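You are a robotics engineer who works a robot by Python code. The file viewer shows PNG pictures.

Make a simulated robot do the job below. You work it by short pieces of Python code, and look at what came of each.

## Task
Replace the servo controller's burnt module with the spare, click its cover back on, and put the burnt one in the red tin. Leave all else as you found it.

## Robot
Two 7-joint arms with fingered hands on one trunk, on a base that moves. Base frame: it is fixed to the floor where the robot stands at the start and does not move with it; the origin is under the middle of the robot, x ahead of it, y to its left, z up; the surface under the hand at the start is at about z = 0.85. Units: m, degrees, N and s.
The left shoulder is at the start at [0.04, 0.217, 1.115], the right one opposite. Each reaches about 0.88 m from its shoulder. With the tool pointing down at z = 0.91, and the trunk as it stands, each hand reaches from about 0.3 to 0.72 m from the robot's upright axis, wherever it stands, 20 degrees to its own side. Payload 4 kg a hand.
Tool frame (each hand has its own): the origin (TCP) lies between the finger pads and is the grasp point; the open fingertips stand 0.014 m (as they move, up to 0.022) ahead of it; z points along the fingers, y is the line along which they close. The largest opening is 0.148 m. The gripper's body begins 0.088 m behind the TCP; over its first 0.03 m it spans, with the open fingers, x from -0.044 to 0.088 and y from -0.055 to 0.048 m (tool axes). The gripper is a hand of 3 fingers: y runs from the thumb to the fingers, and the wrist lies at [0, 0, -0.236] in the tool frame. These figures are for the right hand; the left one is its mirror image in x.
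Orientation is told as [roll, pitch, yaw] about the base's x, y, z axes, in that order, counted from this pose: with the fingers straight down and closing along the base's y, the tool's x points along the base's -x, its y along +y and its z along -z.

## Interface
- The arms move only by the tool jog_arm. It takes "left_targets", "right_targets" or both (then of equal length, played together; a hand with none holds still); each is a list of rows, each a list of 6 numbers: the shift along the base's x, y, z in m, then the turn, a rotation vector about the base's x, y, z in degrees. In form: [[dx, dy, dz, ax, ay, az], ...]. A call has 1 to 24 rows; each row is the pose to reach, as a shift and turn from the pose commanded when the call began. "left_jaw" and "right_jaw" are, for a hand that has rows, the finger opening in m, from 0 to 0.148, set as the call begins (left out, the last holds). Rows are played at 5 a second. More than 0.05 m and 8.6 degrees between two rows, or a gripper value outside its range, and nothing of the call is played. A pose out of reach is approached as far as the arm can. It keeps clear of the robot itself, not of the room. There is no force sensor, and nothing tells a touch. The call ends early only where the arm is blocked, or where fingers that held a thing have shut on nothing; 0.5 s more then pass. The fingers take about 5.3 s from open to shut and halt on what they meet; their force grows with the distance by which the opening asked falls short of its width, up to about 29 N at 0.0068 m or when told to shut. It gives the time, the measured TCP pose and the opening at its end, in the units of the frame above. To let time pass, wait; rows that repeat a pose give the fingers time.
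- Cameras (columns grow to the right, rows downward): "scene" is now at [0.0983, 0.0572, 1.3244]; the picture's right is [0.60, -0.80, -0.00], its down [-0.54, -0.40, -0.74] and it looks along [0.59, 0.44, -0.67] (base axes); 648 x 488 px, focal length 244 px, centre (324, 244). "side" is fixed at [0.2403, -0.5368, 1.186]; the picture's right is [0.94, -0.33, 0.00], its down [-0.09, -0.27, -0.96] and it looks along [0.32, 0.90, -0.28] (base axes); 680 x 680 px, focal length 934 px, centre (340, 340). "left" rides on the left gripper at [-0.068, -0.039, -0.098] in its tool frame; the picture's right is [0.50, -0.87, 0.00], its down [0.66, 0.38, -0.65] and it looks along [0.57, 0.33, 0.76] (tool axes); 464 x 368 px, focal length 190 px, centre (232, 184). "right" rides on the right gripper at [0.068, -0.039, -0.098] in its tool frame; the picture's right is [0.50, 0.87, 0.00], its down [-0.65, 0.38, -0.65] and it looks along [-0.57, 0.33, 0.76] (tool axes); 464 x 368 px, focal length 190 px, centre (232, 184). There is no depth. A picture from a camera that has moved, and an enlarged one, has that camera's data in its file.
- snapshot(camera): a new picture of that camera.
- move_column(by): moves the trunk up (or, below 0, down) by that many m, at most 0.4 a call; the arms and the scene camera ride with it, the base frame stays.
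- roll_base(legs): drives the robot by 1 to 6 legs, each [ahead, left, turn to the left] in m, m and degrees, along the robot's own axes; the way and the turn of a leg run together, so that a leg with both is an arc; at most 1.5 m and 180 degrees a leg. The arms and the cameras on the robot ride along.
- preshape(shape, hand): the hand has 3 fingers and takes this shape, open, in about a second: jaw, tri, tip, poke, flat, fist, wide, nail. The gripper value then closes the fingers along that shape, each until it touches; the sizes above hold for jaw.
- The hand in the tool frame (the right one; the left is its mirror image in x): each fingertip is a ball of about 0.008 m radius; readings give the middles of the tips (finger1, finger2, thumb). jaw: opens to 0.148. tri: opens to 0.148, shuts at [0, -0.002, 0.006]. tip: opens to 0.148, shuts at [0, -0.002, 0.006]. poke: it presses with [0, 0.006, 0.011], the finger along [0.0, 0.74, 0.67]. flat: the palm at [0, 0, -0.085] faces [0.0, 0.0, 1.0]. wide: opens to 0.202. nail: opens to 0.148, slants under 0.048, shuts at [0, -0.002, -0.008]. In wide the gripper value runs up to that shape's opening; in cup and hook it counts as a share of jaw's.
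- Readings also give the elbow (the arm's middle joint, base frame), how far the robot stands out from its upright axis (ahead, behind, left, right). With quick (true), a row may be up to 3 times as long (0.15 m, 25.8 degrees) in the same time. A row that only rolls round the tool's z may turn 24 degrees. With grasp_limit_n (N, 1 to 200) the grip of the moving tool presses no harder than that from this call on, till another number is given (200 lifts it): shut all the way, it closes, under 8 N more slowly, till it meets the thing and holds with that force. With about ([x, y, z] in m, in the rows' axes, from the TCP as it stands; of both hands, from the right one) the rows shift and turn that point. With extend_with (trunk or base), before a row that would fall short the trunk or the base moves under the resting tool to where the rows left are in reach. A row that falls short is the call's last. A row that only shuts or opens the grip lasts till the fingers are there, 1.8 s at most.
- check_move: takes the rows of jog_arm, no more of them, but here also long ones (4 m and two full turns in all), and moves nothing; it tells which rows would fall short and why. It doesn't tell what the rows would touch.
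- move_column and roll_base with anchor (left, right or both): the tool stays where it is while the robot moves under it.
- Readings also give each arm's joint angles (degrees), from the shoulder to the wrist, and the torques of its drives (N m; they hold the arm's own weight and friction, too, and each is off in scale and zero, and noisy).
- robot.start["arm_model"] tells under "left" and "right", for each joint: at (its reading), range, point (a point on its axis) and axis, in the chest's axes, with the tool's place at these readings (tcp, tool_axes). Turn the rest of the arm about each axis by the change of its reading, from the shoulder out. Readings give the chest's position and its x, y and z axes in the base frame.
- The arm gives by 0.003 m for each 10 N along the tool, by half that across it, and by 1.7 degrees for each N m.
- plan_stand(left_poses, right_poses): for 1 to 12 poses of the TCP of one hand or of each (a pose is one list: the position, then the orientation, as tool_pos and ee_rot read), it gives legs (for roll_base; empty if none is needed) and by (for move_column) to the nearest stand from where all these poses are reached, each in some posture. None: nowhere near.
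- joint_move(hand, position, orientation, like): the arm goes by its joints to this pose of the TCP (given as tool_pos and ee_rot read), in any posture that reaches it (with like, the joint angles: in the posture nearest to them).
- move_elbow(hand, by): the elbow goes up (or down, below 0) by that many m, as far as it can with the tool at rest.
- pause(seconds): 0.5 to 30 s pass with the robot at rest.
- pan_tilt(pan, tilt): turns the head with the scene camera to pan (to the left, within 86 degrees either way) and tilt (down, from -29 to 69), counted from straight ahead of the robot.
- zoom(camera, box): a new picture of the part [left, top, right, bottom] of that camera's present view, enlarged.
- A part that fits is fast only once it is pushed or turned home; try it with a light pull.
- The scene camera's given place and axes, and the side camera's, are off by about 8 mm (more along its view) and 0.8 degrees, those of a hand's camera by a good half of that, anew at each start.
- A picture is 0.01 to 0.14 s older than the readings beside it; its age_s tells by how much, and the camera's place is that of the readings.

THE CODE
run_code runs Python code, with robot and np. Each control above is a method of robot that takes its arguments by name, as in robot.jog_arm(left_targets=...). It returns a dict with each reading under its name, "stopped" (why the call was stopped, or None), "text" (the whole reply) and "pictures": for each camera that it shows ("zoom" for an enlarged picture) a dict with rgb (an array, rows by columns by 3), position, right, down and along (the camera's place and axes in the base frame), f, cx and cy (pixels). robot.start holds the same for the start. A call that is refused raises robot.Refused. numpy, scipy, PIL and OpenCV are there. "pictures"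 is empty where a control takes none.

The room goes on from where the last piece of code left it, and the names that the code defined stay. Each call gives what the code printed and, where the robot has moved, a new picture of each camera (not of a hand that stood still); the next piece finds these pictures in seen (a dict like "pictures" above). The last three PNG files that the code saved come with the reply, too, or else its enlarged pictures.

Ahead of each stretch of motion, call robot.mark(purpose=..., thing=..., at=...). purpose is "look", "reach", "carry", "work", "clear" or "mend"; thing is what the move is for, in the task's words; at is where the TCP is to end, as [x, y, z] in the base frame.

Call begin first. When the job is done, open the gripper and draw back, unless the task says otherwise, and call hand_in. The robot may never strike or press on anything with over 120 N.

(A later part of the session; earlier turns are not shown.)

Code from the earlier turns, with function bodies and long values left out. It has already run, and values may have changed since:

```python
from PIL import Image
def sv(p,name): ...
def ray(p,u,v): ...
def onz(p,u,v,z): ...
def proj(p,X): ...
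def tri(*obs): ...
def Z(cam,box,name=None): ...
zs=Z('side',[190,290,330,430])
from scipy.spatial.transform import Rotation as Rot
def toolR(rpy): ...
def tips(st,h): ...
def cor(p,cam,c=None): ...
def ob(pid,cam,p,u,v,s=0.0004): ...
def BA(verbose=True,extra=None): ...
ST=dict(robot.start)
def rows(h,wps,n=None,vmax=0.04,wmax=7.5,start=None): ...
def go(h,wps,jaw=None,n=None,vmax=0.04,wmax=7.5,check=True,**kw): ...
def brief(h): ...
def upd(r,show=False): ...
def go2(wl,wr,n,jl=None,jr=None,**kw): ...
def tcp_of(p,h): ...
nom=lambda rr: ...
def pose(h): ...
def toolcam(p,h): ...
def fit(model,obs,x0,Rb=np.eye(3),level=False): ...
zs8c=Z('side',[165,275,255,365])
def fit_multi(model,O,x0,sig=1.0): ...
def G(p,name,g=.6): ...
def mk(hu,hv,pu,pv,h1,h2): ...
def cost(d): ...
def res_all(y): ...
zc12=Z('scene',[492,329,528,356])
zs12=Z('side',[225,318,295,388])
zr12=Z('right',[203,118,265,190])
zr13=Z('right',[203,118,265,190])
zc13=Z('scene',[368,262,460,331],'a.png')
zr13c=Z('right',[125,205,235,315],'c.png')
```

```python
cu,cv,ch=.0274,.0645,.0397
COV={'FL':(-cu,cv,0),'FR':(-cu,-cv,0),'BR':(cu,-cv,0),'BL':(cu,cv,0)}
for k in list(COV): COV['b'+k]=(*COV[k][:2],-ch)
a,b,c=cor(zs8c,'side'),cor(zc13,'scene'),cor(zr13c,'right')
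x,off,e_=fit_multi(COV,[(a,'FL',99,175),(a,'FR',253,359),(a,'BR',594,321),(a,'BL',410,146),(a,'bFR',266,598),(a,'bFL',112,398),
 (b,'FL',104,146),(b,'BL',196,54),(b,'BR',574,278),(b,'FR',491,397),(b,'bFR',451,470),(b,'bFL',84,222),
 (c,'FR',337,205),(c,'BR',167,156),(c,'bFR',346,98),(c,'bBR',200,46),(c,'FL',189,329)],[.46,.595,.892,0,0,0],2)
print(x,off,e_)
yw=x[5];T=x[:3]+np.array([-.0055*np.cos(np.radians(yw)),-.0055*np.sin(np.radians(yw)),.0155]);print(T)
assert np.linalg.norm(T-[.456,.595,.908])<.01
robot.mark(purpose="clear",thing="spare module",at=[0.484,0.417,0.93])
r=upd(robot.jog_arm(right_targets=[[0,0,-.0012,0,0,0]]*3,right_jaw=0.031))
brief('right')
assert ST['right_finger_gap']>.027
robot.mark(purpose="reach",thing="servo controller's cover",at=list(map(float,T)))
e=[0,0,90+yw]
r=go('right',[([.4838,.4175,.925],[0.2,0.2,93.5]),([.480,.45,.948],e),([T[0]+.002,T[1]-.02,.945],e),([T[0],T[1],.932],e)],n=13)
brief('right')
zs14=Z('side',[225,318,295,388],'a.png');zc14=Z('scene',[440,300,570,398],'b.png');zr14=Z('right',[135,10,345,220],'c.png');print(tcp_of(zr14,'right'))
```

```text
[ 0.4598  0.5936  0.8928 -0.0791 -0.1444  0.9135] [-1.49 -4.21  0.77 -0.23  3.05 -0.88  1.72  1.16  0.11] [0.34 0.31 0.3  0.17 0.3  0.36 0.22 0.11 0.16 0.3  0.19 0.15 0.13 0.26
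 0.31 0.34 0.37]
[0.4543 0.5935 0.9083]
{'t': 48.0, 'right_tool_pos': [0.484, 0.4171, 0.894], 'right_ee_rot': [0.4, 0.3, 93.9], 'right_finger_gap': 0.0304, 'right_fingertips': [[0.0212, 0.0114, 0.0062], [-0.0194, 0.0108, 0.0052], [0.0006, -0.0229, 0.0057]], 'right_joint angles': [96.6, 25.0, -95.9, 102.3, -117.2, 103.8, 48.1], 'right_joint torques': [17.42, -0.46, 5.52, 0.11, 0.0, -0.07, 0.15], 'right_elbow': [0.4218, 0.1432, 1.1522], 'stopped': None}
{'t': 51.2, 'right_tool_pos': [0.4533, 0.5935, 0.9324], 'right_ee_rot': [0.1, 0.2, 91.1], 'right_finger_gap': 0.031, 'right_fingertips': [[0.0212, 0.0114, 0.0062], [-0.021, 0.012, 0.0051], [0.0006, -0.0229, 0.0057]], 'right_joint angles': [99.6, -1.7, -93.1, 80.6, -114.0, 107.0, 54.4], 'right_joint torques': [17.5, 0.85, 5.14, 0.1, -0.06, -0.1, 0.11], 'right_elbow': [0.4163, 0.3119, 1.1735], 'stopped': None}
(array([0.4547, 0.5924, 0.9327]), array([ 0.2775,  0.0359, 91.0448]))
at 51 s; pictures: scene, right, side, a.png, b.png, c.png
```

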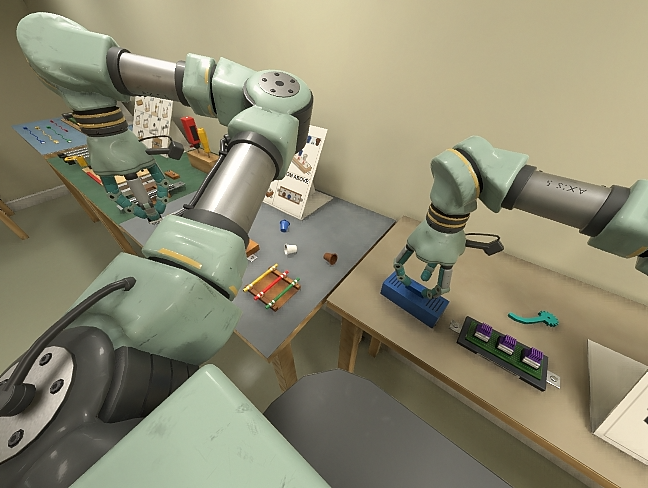

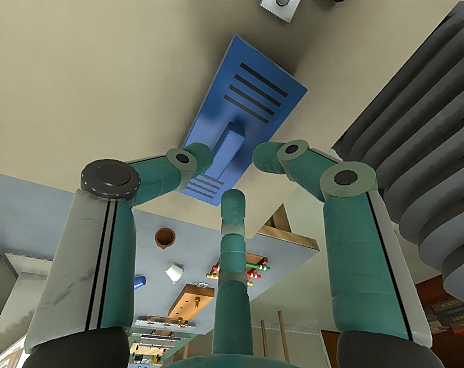

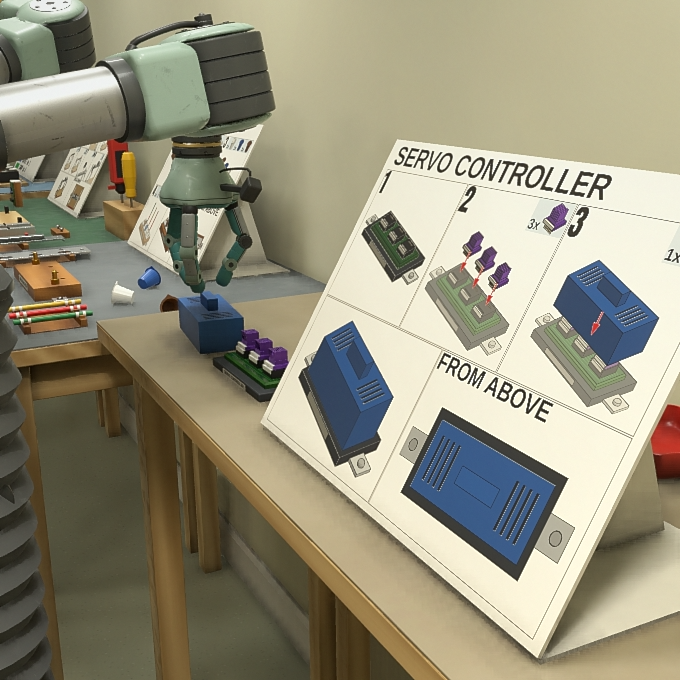

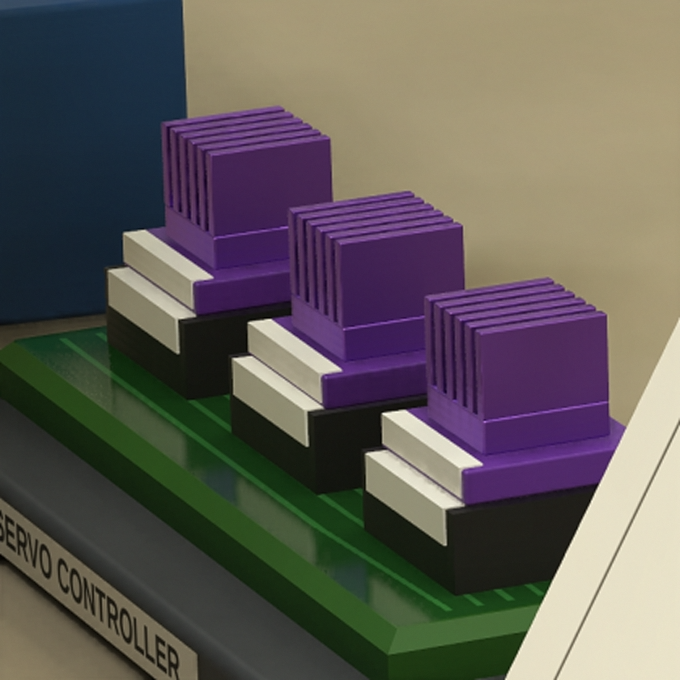

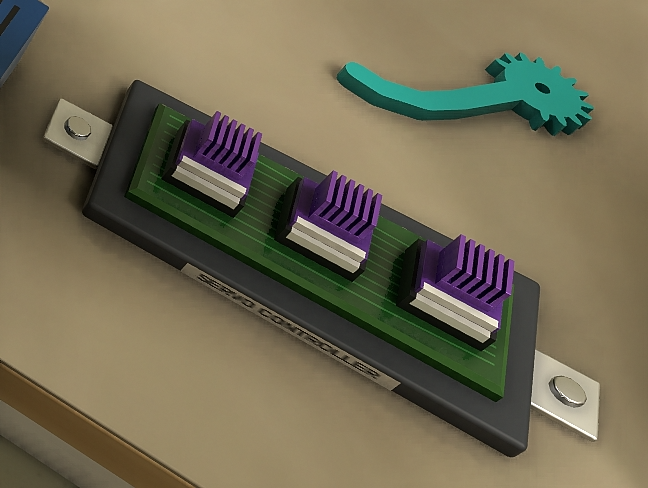

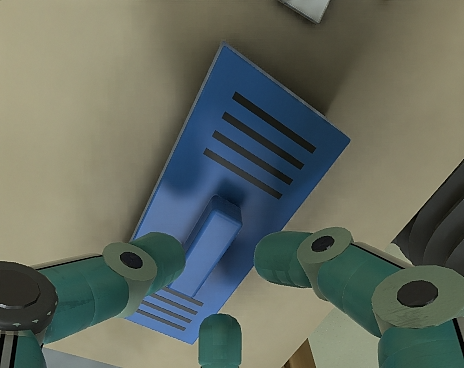

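```python
c=cor(zr14,'right');pt,et=tcp_of(zr14,'right')
x,rms=fit(COV,[(c,'BR',223,43),(c,'FR',351,138),(c,'FL',193,344)],[.46,.594,.893,0,0,1],level=True);print(x,rms,x[:3]-pt)
Q=[onz(c,351,138,.8925),onz(c,193,344,.8925)];cen=np.mean(Q,0);print(cen)
T=np.array([cen[0]-.0055,cen[1],.9078]);assert np.linalg.norm((T-pt)[:2])<.004
r=go('right',[(T,[0,0,90.9])],n=5)
r=upd(robot.jog_arm(right_targets=[[0]*6],right_jaw=0.0,grasp_limit_n=18))
brief('right')
zr15=Z('right',[135,10,345,220],'a.png');zc15=Z('scene',[368,255,460,331],'b.png');zs15=Z('side',[165,275,255,365],'c.png');print(tcp_of(zr15,'right'))
```

```text
[ 0.461   0.595   0.8936 -0.0025  0.0001  1.2035] 0.28645398383936704 [ 0.0063  0.0026 -0.0392]
[0.433  0.5949 0.8925]
Traceback (most recent call last):
  File "code43", line 5, in <module>
    T=np.array([cen[0]-.0055,cen[1],.9078]);assert np.linalg.norm((T-pt)[:2])<.004
                                                   ^^^^^^^^^^^^^^^^^^^^^^^^^^^^^^^
AssertionError
at 51 s; pictures: none, as the robot has not moved
```

```python
T=np.array([x[0]-.0058,x[1]-.0002,.9085])
r=go('right',[(T,[0,0,91.0])],n=5)
r=upd(robot.jog_arm(right_targets=[[0]*6],right_jaw=0.0,grasp_limit_n=18))
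brief('right')
zr15=Z('right',[135,10,345,220],'a.png');zc15=Z('scene',[368,255,460,331],'b.png');zs15=Z('side',[165,275,255,365],'c.png');print(tcp_of(zr15,'right'))
```

```text
{'t': 55.1, 'right_tool_pos': [0.4554, 0.5955, 0.9082], 'right_ee_rot': [-0.1, -0.2, 91.3], 'right_finger_gap': 0.0167, 'right_fingertips': [[0.0064, 0.0055, 0.0023], [-0.0043, 0.0058, 0.0047], [0.0006, -0.0194, 0.0052]], 'right_joint angles': [97.0, -1.8, -94.1, 81.2, -115.6, 104.6, 56.2], 'right_joint torques': [18.4, 1.04, 5.18, 0.06, 0.02, -0.02, 0.08], 'right_elbow': [0.4213, 0.3143, 1.1564], 'stopped': None}
(array([0.4541, 0.596 , 0.9078]), array([-0.0919, -0.1739, 91.1849]))
at 55 s; pictures: scene, right, side, a.png, b.png, c.png
```

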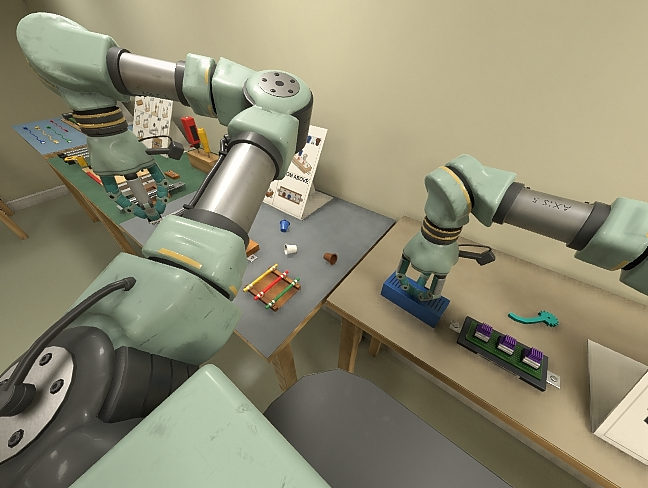

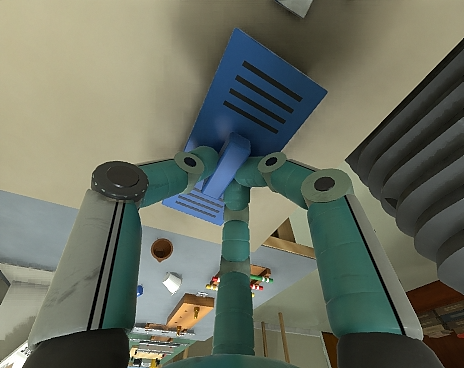

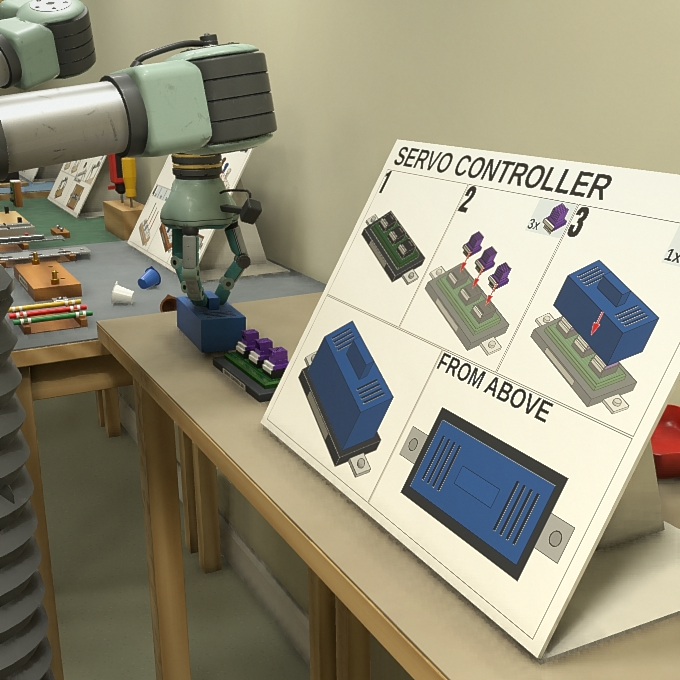

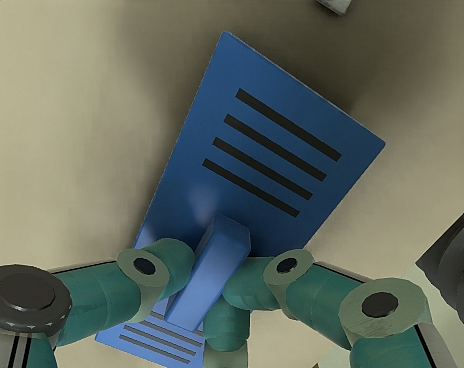

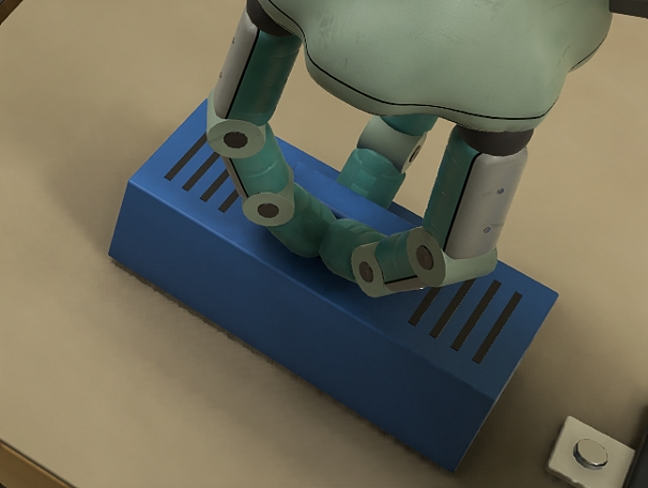

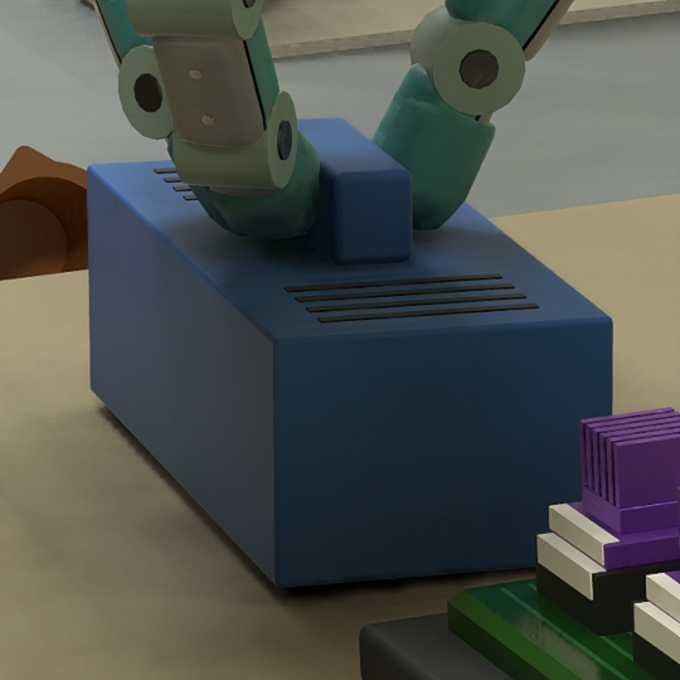

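```python
a,b,c=cor(zs15,'side'),cor(zc15,'scene'),cor(zr15,'right')
x,off,e_=fit_multi(COV,[(a,'FL',87,166),(a,'FR',274,340),(a,'BR',613,318),(a,'bFR',276,587),(a,'bFL',90,389),
 (b,'FL',128,180),(b,'BR',559,293),(b,'FR',496,401),(b,'bFR',454,472),(b,'bFL',108,254),
 (c,'FR',386,143),(c,'BR',224,31),(c,'BL',94,339)],[.46,.595,.892,0,0,0],2)
print(x,off,e_)
pt,et=tcp_of(zr15,'right')
Rc=Rot.from_euler('xyz',x[3:],degrees=True);pc=x[:3]+off[6:9]/1000
dR=Rot.from_euler('z',7.5,degrees=True)*Rc.inv()
e=(dR*Rot.from_euler('xyz',et,degrees=True)).as_euler('xyz',degrees=True)
T=np.array([.4838,.4172,.9025])+dR.apply(pt-pc);print(T,e)
assert e_.max()<1 and abs(T[2]-.918)<.004
robot.mark(purpose="carry",thing="servo controller's cover",at=list(map(float,T)))
r=go('right',[([pt[0]+.001,pt[1]-.002,.945],(e+et)/2),([.462,.55,.972],e),([T[0]-.002,T[1]+.025,.972],e),([T[0],T[1],.958],e)],n=15)
brief('right')
zr16=Z('right',[135,0,355,220],'a.png');zc16=Z('scene',[445,290,585,400],'b.png');zs16=Z('side',[200,285,320,405],'c.png');print(tcp_of(zr16,'right'))
```

```text
[ 0.4593  0.5919  0.8949 -0.2564  2.9451  3.2504] [-0.88 -5.78  0.5  -0.4   2.94 -0.24  1.28  2.84 -0.26] [0.13 0.07 0.27 0.33 0.21 0.13 0.31 0.33 0.15 0.11 0.26 0.17 0.42]
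[0.4765 0.4178 0.9154] [-3.026  -0.536  95.4461]
{'t': 58.8, 'right_tool_pos': [0.4782, 0.4181, 0.9574], 'right_ee_rot': [-3.0, -0.5, 95.3], 'right_finger_gap': 0.0173, 'right_fingertips': [[0.0055, 0.005, 0.0019], [-0.0056, 0.0042, 0.0056], [0.0006, -0.0194, 0.0052]], 'right_joint angles': [103.4, 26.0, -93.2, 105.6, -115.0, 107.2, 47.6], 'right_joint torques': [17.3, -0.19, 5.61, -0.54, -0.05, -0.02, 0.09], 'right_elbow': [0.4171, 0.1355, 1.1919], 'stopped': None}
(array([0.4791, 0.4182, 0.9576]), array([-3.0276, -0.4836, 95.3194]))
at 59 s; pictures: scene, right, side, a.png, b.png, c.png
```

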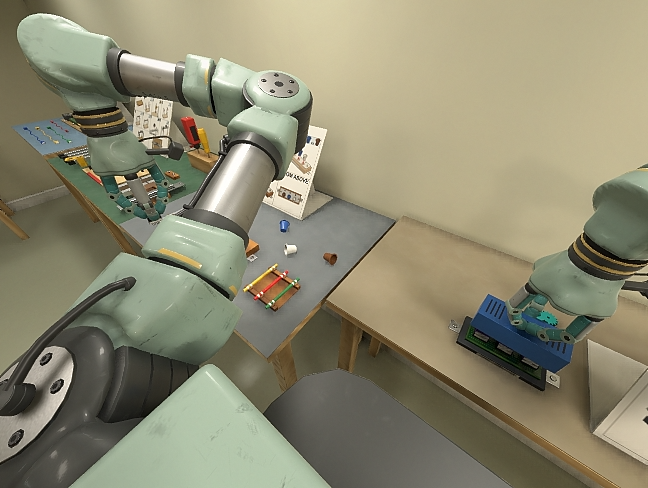

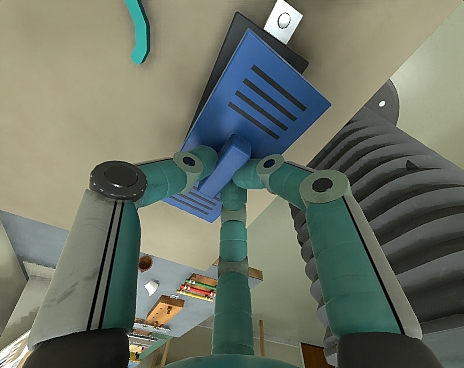

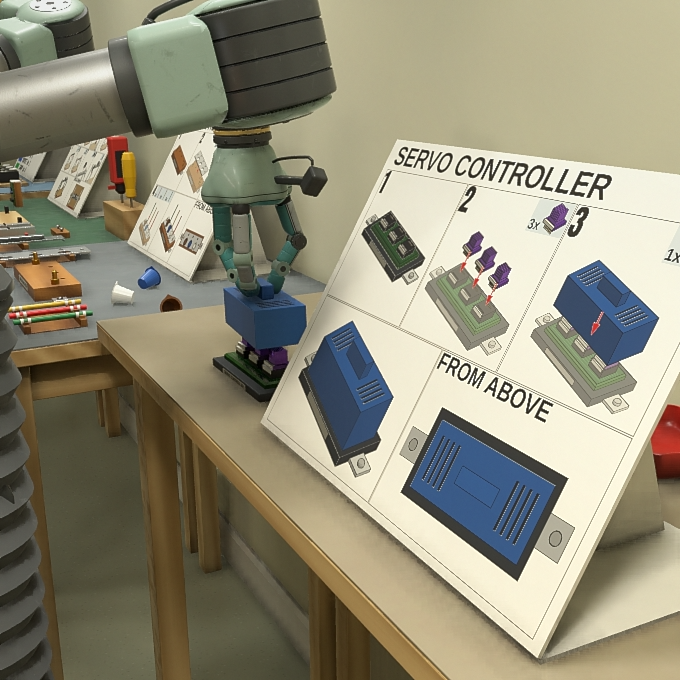

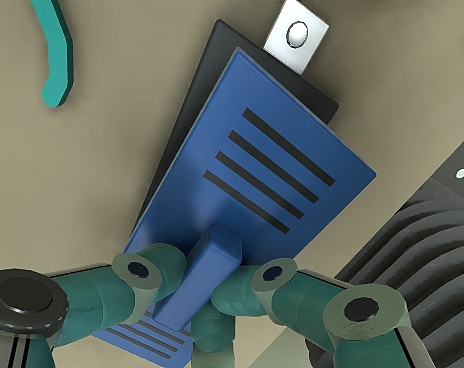

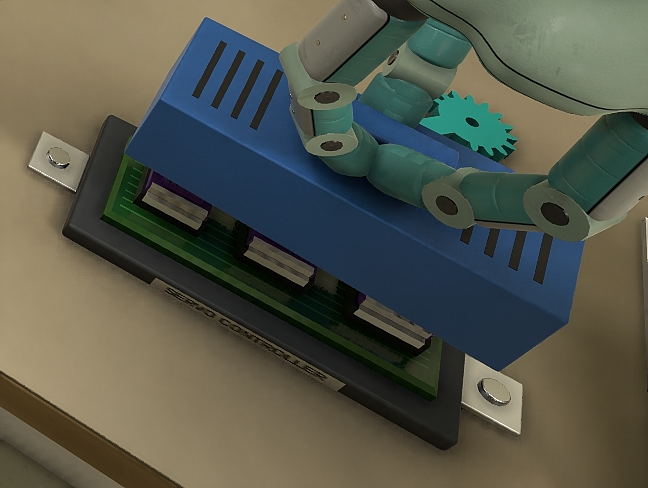

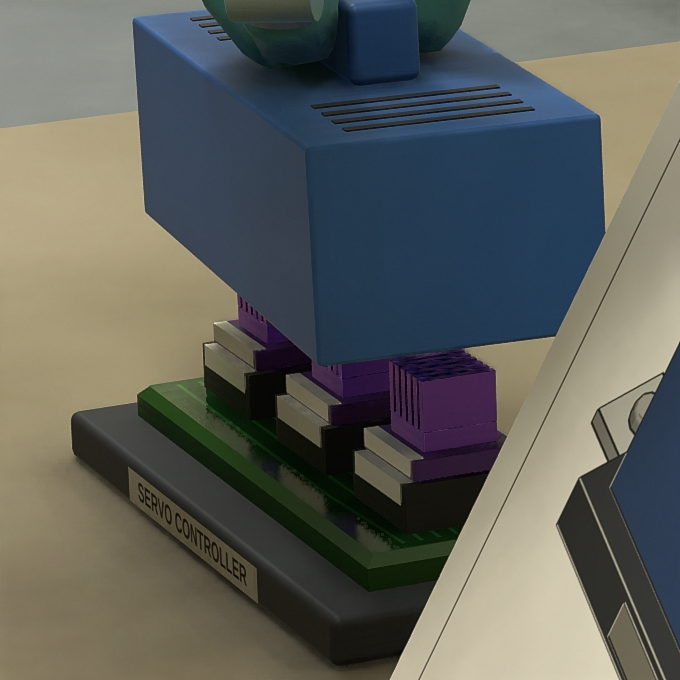

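```python
a,b,c=cor(zs16,'side'),cor(zc16,'scene'),cor(zr16,'right')
x,off,e_=fit_multi(COV,[(a,'FL',133,18),(a,'FR',306,150),(a,'BR',600,114),(a,'bFR',319,367),(a,'bFL',146,211),
 (b,'FL',159,97),(b,'BL',206,16),(b,'FR',569,321),(b,'bFR',499,372),(b,'bFL',124,151),
 (c,'FR',377,175),(c,'BR',238,47),(c,'BL',88,331)],[.484,.417,.94,0,0,7],2)
print(x,off,e_)
pfl=tri((a,137,413),(b,101,219));pfr=tri((a,370,591),(b,433,401));print(pfl,pfr)
cfl=tri((a,146,211),(b,124,151));cfr=tri((a,319,367),(b,499,372));print(cfl,cfr)
U=np.array([np.cos(np.radians(7.5)),np.sin(np.radians(7.5)),0]);V=np.array([-U[1],U[0],0])
def uvz(X): return np.array([X@U,X@V,X[2]])
for n,X in [('pfl',pfl),('pfr',pfr),('cfl',cfl),('cfr',cfr)]: print(n,uvz(X[0]))
vm=(pfl[0]+pfr[0])@V/2
a0=cor(zs,'side')
for uv,vv in [((150,325),vm+cv),((357,487),vm-cv),((142,166),vm+cv),((351,308),vm-cv)]:
    o,d=ray(a0,*uv);print('seated',uvz(o+d*(vv-o@V)/(d@V)))
print('screws',uvz(onz(b,58,156,.857)),uvz(onz(b,495,389,.857)))
```

```text
[ 0.484   0.4183  0.945  -1.5133 -0.6236  1.8855] [ 0.27 -1.13 -0.52 -1.98  1.53  1.99  1.71 -0.4  -1.47] [0.4  0.45 0.37 0.58 0.35 0.52 0.58 0.25 0.59 0.32 0.58 1.67 1.46]
(array([0.4504, 0.4743, 0.8619]), [0.0, 0.0]) (array([0.4672, 0.3522, 0.8616]), [0.0001, 0.0001])
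(array([0.4562, 0.4822, 0.902 ]), [0.0001, 0.0001]) (array([0.4593, 0.3521, 0.9054]), [0.0, 0.0])
pfl [0.5085 0.4115 0.8619]
pfr [0.5091 0.2882 0.8616]
cfl [0.5152 0.4185 0.902 ]
cfr [0.5013 0.2892 0.9054]
seated [0.5055 0.4143 0.8628]
seated [0.5059 0.2853 0.8619]
seated [0.5057 0.4143 0.9019]
seated [0.5062 0.2853 0.9018]
screws [0.5327 0.4349 0.857 ] [0.5334 0.2668 0.857 ]
at 59 s; pictures: none, as the robot has not moved
```

```python
pt,et=tcp_of(zr16,'right')
bc=x[:3]+Rot.from_euler('xyz',x[3:],degrees=True).apply([0,0,-ch])
d=-.0023*U-.001*V
R_=[[*(d*k)[:2],z,1.45*k,.55*k,6.1*k] for k,z in [(.35,-.002),(.75,-.007),(1,-.015),(1,-.023),(1,-.029),(1,-.032)]]
r=upd(robot.jog_arm(right_targets=[[float(v) for v in q] for q in R_],about=[float(v) for v in bc-pt]))
brief('right')
zr17=Z('right',[135,0,355,220],'a.png');zc17=Z('scene',[445,295,575,400],'b.png');zs17=Z('side',[200,285,320,405],'c.png');print(tcp_of(zr17,'right'))
```

```text
{'t': 60.6, 'right_tool_pos': [0.4739, 0.4137, 0.9266], 'right_ee_rot': [-2.5, -1.9, 101.1], 'right_finger_gap': 0.0173, 'right_fingertips': [[0.0055, 0.005, 0.0019], [-0.0056, 0.0042, 0.0056], [0.0006, -0.0194, 0.0052]], 'right_joint angles': [99.7, 27.6, -94.0, 107.5, -116.1, 103.1, 43.9], 'right_joint torques': [17.1, 0.28, 5.53, 0.02, -0.08, -0.06, 0.09], 'right_elbow': [0.4184, 0.1287, 1.1719], 'stopped': None}
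(array([0.4759, 0.4151, 0.9253]), array([ -2.4914,  -1.8505, 101.1939]))
at 61 s; pictures: scene, right, side, a.png, b.png, c.png
```

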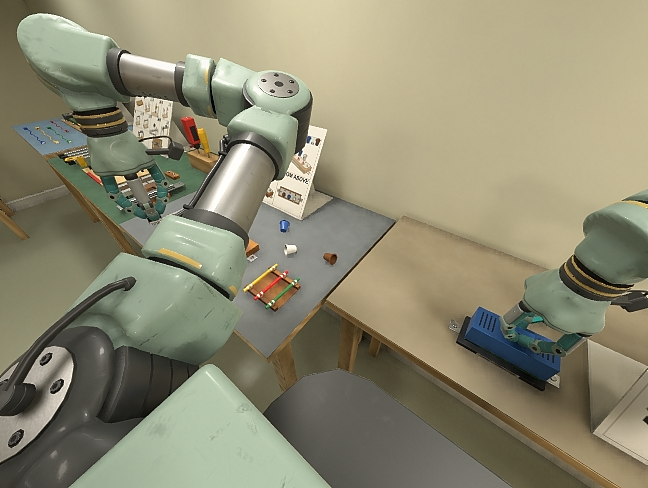

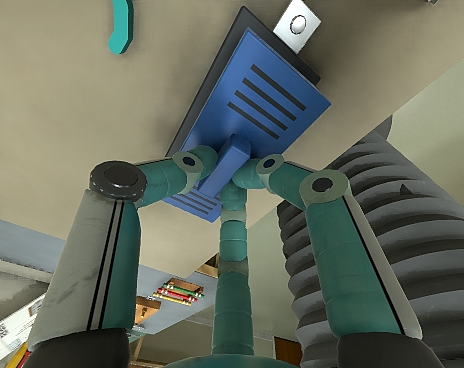

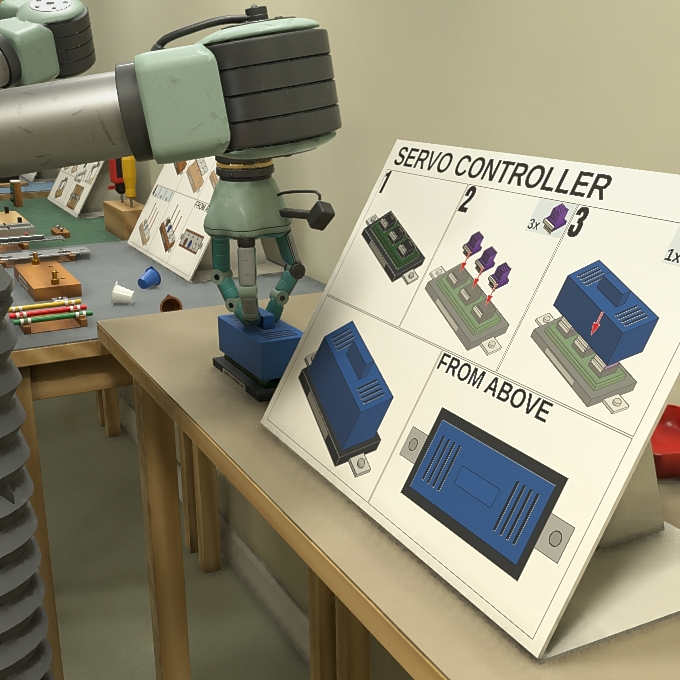

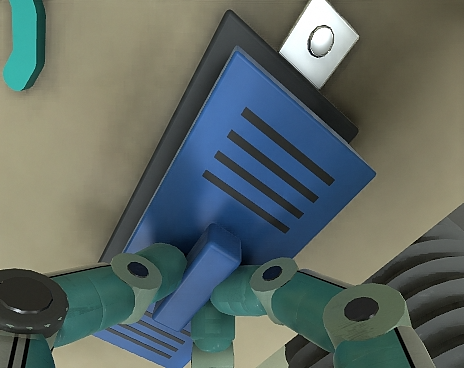

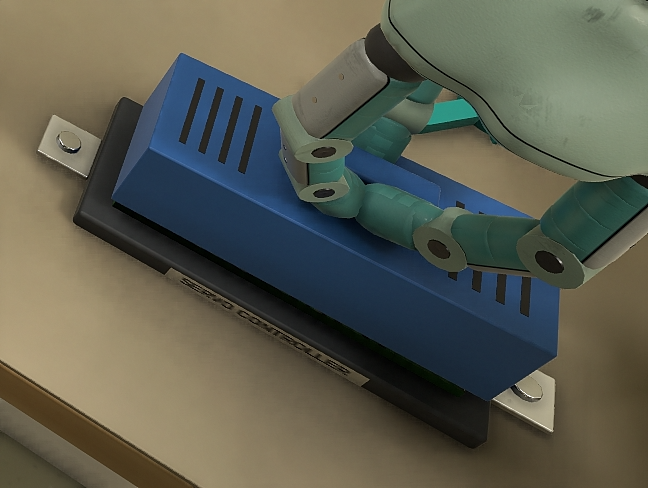

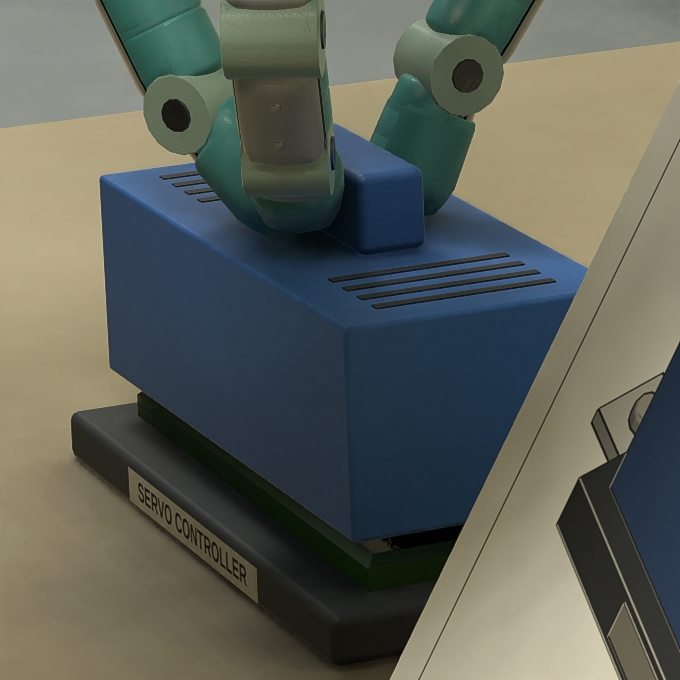

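```python
a,b,c=cor(zs17,'side'),cor(zc17,'scene'),cor(zr17,'right')
s1,s2=onz(b,69,139,.857),onz(b,528,387,.857);print('screws',uvz(s1),uvz(s2))
print('base corners now',uvz(onz(b,72,222,.853)),uvz(onz(b,476,449,.853)),'before',uvz(onz(cor(zc16,'scene'),62,234,.853)),uvz(onz(cor(zc16,'scene'),447,450,.853)))
for n,s_,c_ in [('bFL',(110,366),(111,200)),('bFR',(353,543),(488,402)),('FL',(100,177),(148,148)),('FR',(346,330),(557,356))]:
    X,er=tri((a,*s_),(b,*c_));print(n,uvz(X),er)
print('hand cam: cover',uvz(onz(c,377,175,.9115)),uvz(onz(c,238,47,.9115)),'base',uvz(onz(c,360,133,.862)),uvz(onz(c,229,8,.862)),'screw',uvz(onz(c,321,42,.857)))
```

```text
screws [0.5335 0.4348 0.857 ] [0.5326 0.2662 0.857 ]
base corners now [0.4971 0.4221 0.853 ] [0.498  0.2785 0.853 ] before [0.4973 0.4219 0.853 ] [0.4983 0.2786 0.853 ]
bFL [0.5039 0.4145 0.8714] [0.0005, 0.0005]
bFR [0.5048 0.2849 0.8725] [0.0001, 0.0001]
FL [0.5044 0.4152 0.911 ] [0.0003, 0.0003]
FR [0.5052 0.2854 0.9126] [0.0002, 0.0002]
hand cam: cover [0.5053 0.2852 0.9115] [0.5618 0.2845 0.9115] base [0.4993 0.2787 0.862 ] [0.5702 0.2779 0.862 ] screw [0.5349 0.2659 0.857 ]
at 61 s; pictures: none, as the robot has not moved
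```

```python
d=.0012*U+.0002*V
robot.mark(purpose="work",thing="servo controller's cover",at=[0.476,0.4145,0.916])
R_=[[*(d*k)[:2],z,.5*k,0,-.2*k] for k,z in [(1,-.0012),(1,-.004),(1,-.007),(1,-.010),(1,-.013),(1,-.015)]]
r=upd(robot.jog_arm(right_targets=[[float(v) for v in q] for q in R_],about=[.007,0,-.053]))
brief('right')
zr18=Z('right',[135,0,355,220],'a.png');zc18=Z('scene',[445,295,575,400],'b.png');zs18=Z('side',[190,290,330,430],'c.png');print(tcp_of(zr18,'right'))
```

```text
{'t': 62.5, 'right_tool_pos': [0.4761, 0.414, 0.9172], 'right_ee_rot': [-2.6, -2.7, 101.2], 'right_finger_gap': 0.0173, 'right_fingertips': [[0.0047, 0.0051, 0.0007], [-0.0056, 0.0042, 0.0056], [0.0001, -0.0197, 0.0052]], 'right_joint angles': [98.2, 28.2, -94.0, 107.5, -116.8, 101.6, 44.0], 'right_joint torques': [13.37, -0.3, 1.9, -0.59, -0.7, -0.19, 0.1], 'right_elbow': [0.4155, 0.1252, 1.1614], 'stopped': None}
(array([0.4769, 0.4144, 0.9169]), array([ -2.8001,  -2.6429, 101.2917]))
at 62 s; pictures: scene, right, side, a.png, b.png, c.png
```

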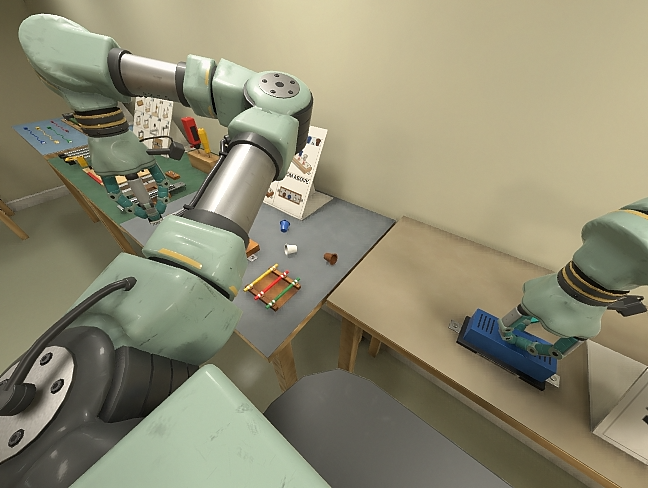

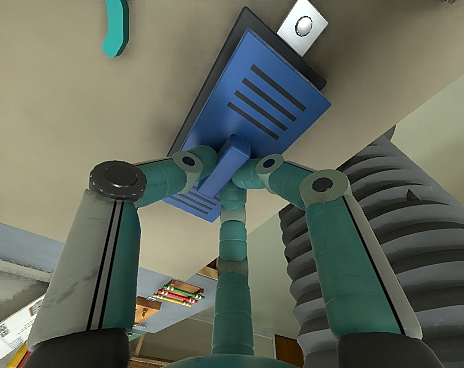

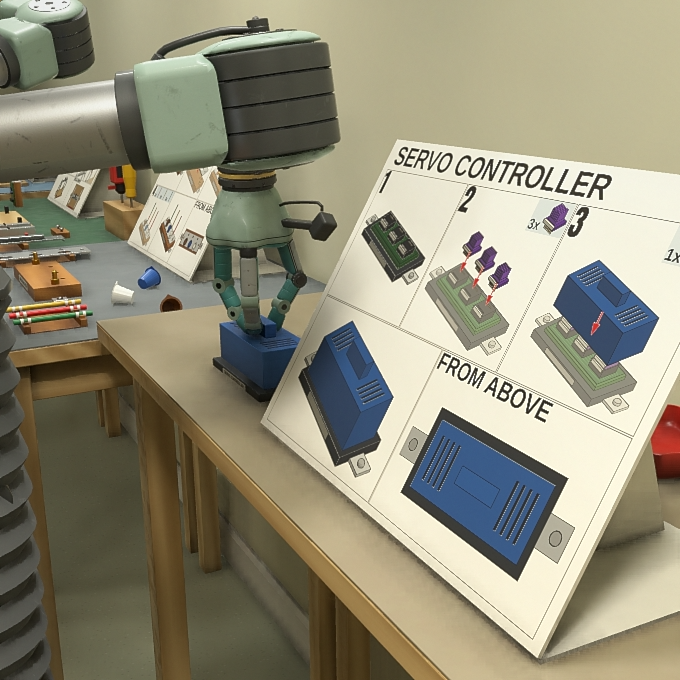

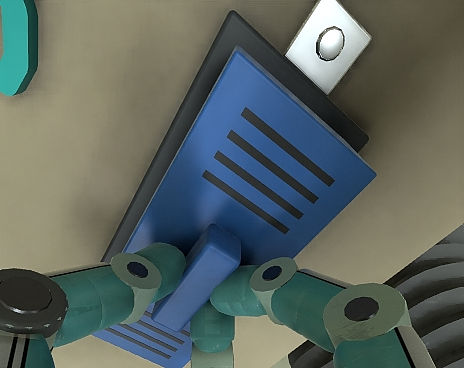

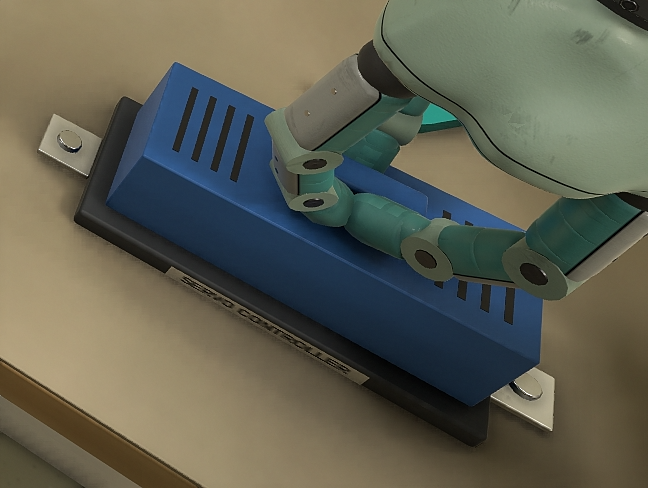

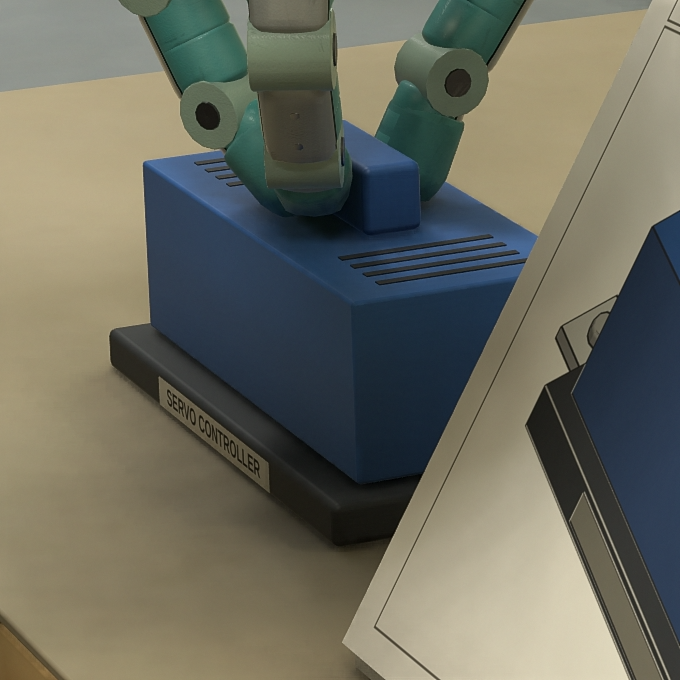

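```python
r=upd(robot.jog_arm(right_targets=[[-.0004,0,z,0,0,0] for z in [-.002,-.004,-.0065]]))
brief('right')
zs19=Z('side',[190,290,330,430],'c.png');print(pose('right')[0])
def cmp(p,q,name):
    A=np.asarray(p['rgb']);B=np.asarray(q['rgb'])
    T_=[np.hstack([I[y0:y0+60,x0:x0+60] for I in (A,B)]) for x0,y0 in [(125,140),(322,275),(328,455)]]
    Image.fromarray(np.vstack(T_)).resize((480,720),Image.LANCZOS).save(name)
cmp(zs,zs19,'a.png')
```

```text
{'t': 63.7, 'right_tool_pos': [0.4771, 0.4154, 0.9139], 'right_ee_rot': [-3.1, -2.8, 101.2], 'right_finger_gap': 0.0193, 'right_fingertips': [[0.0049, 0.0057, 0.0013], [-0.0065, 0.0049, 0.0041], [-0.0005, -0.019, 0.0052]], 'right_joint angles': [97.8, 28.2, -94.0, 107.6, -117.3, 101.3, 44.4], 'right_joint torques': [9.37, 0.26, -1.0, 0.47, -0.2, 0.13, 0.08], 'right_elbow': [0.4187, 0.1255, 1.1609], 'stopped': None}
[0.4775 0.4159 0.9138]
at 64 s; pictures: scene, side, c.png, a.png
```

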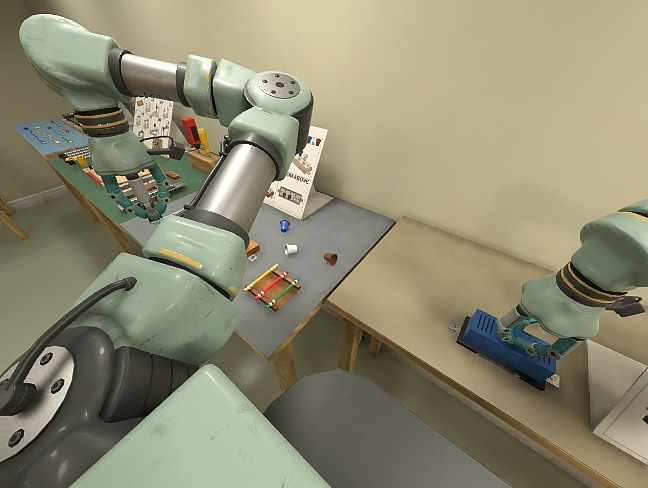

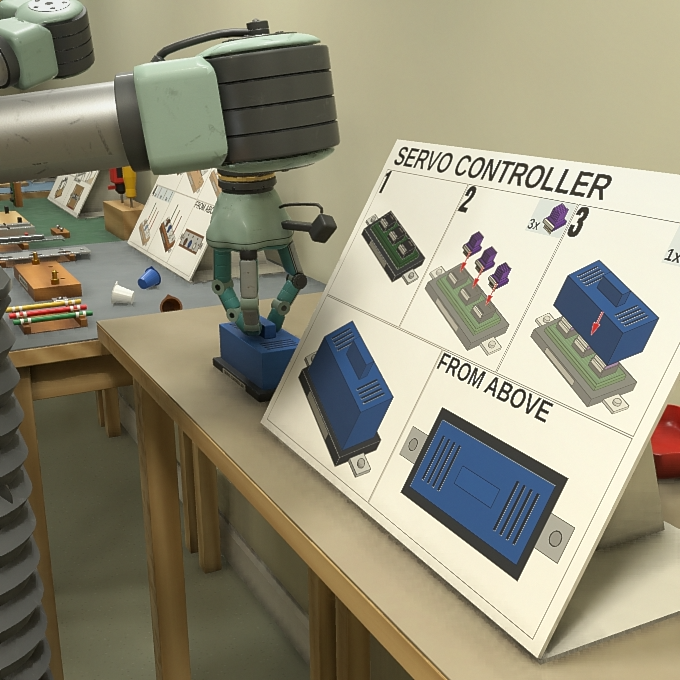

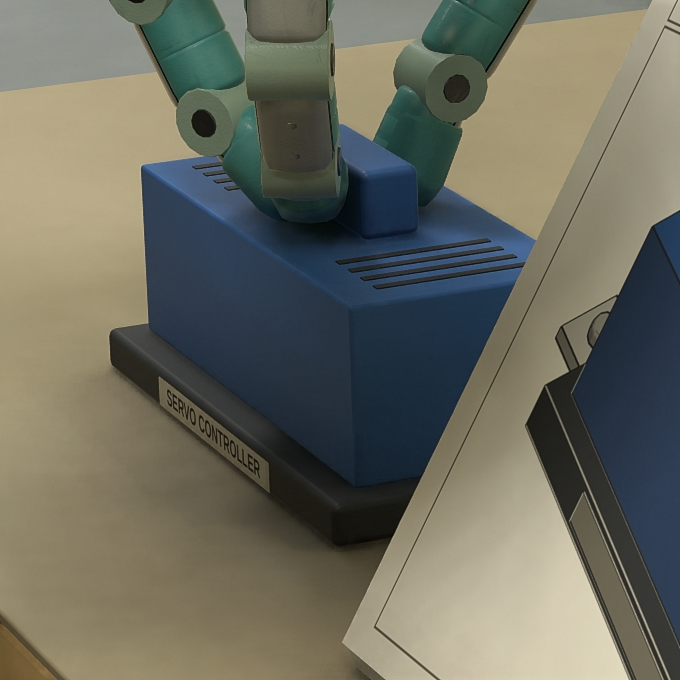

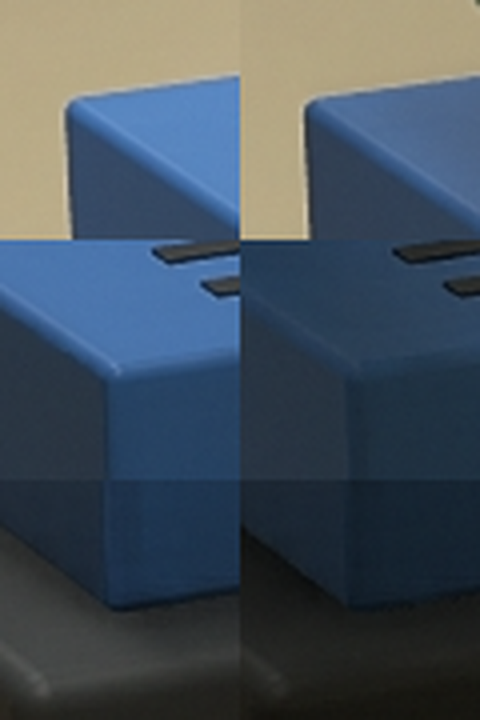

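```python
r=upd(robot.jog_arm(right_targets=[[0,0,z,0,0,0] for z in [.005,.010,.0122]]))
brief('right')
zs20=Z('side',[190,290,330,430],'c.png');print(pose('right')[0]);cmp(zs,zs20,'a.png')
```

```text
{'t': 65.0, 'right_tool_pos': [0.4776, 0.4139, 0.9139], 'right_ee_rot': [-2.8, -2.6, 101.2], 'right_finger_gap': 0.0186, 'right_fingertips': [[0.0049, 0.0057, 0.0013], [-0.0065, 0.0049, 0.0041], [-0.0005, -0.019, 0.0052]], 'right_joint angles': [98.2, 28.2, -94.0, 107.8, -117.0, 101.6, 44.4], 'right_joint torques': [17.53, 0.3, 4.83, 0.45, 0.26, 0.71, 0.12], 'right_elbow': [0.4158, 0.1257, 1.1611], 'stopped': None}
[0.4771 0.4158 0.9156]
at 65 s; pictures: scene, side, c.png, a.png
```

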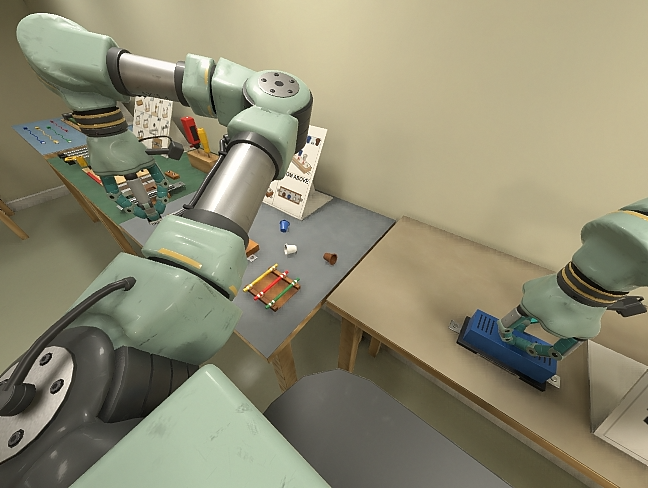

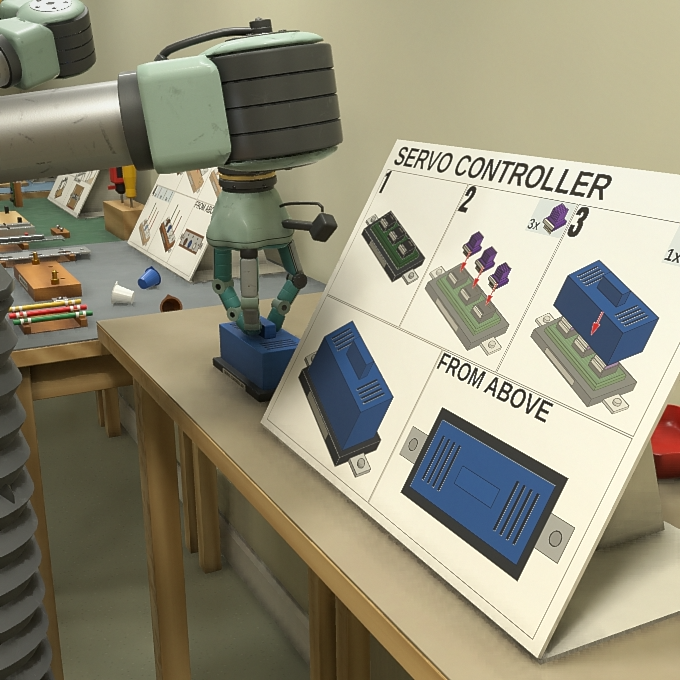

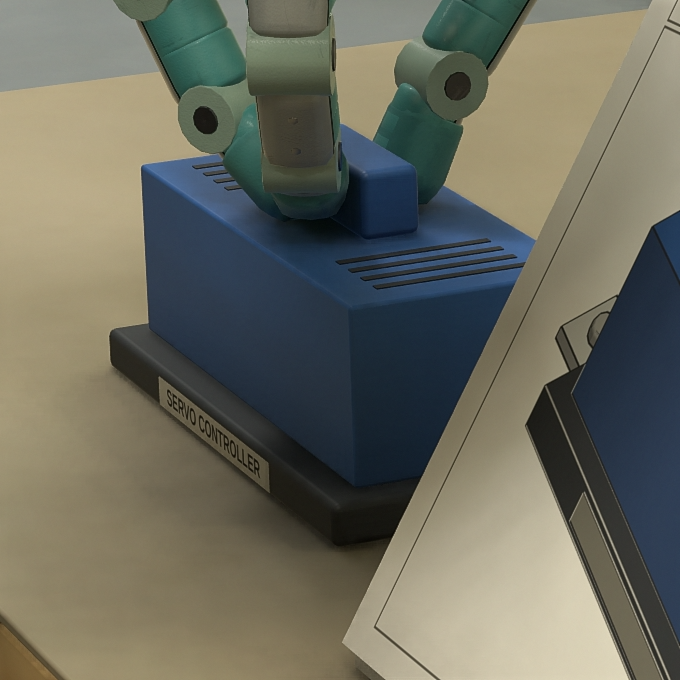

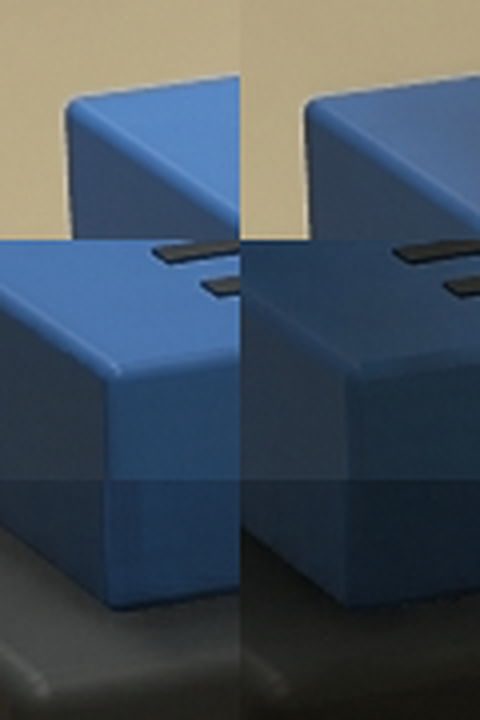

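```python
r=upd(robot.jog_arm(right_targets=[[0,0,.002,0,0,0]]))
brief('right')
zs20=Z('side',[190,290,330,430]);print(pose('right')[0]);cmp(zs,zs20,'a.png')
```

```text
{'t': 65.8, 'right_tool_pos': [0.4776, 0.414, 0.9144], 'right_ee_rot': [-2.6, -2.5, 101.3], 'right_finger_gap': 0.0183, 'right_fingertips': [[0.0049, 0.0057, 0.0013], [-0.0065, 0.0049, 0.0041], [-0.0005, -0.019, 0.0052]], 'right_joint angles': [98.3, 28.1, -94.1, 107.7, -116.8, 101.8, 44.3], 'right_joint torques': [19.25, -0.03, 6.24, -0.05, 0.17, 0.46, 0.09], 'right_elbow': [0.4176, 0.1275, 1.1617], 'stopped': None}
[0.477  0.4148 0.9156]
at 66 s; pictures: scene, side, a.png
```

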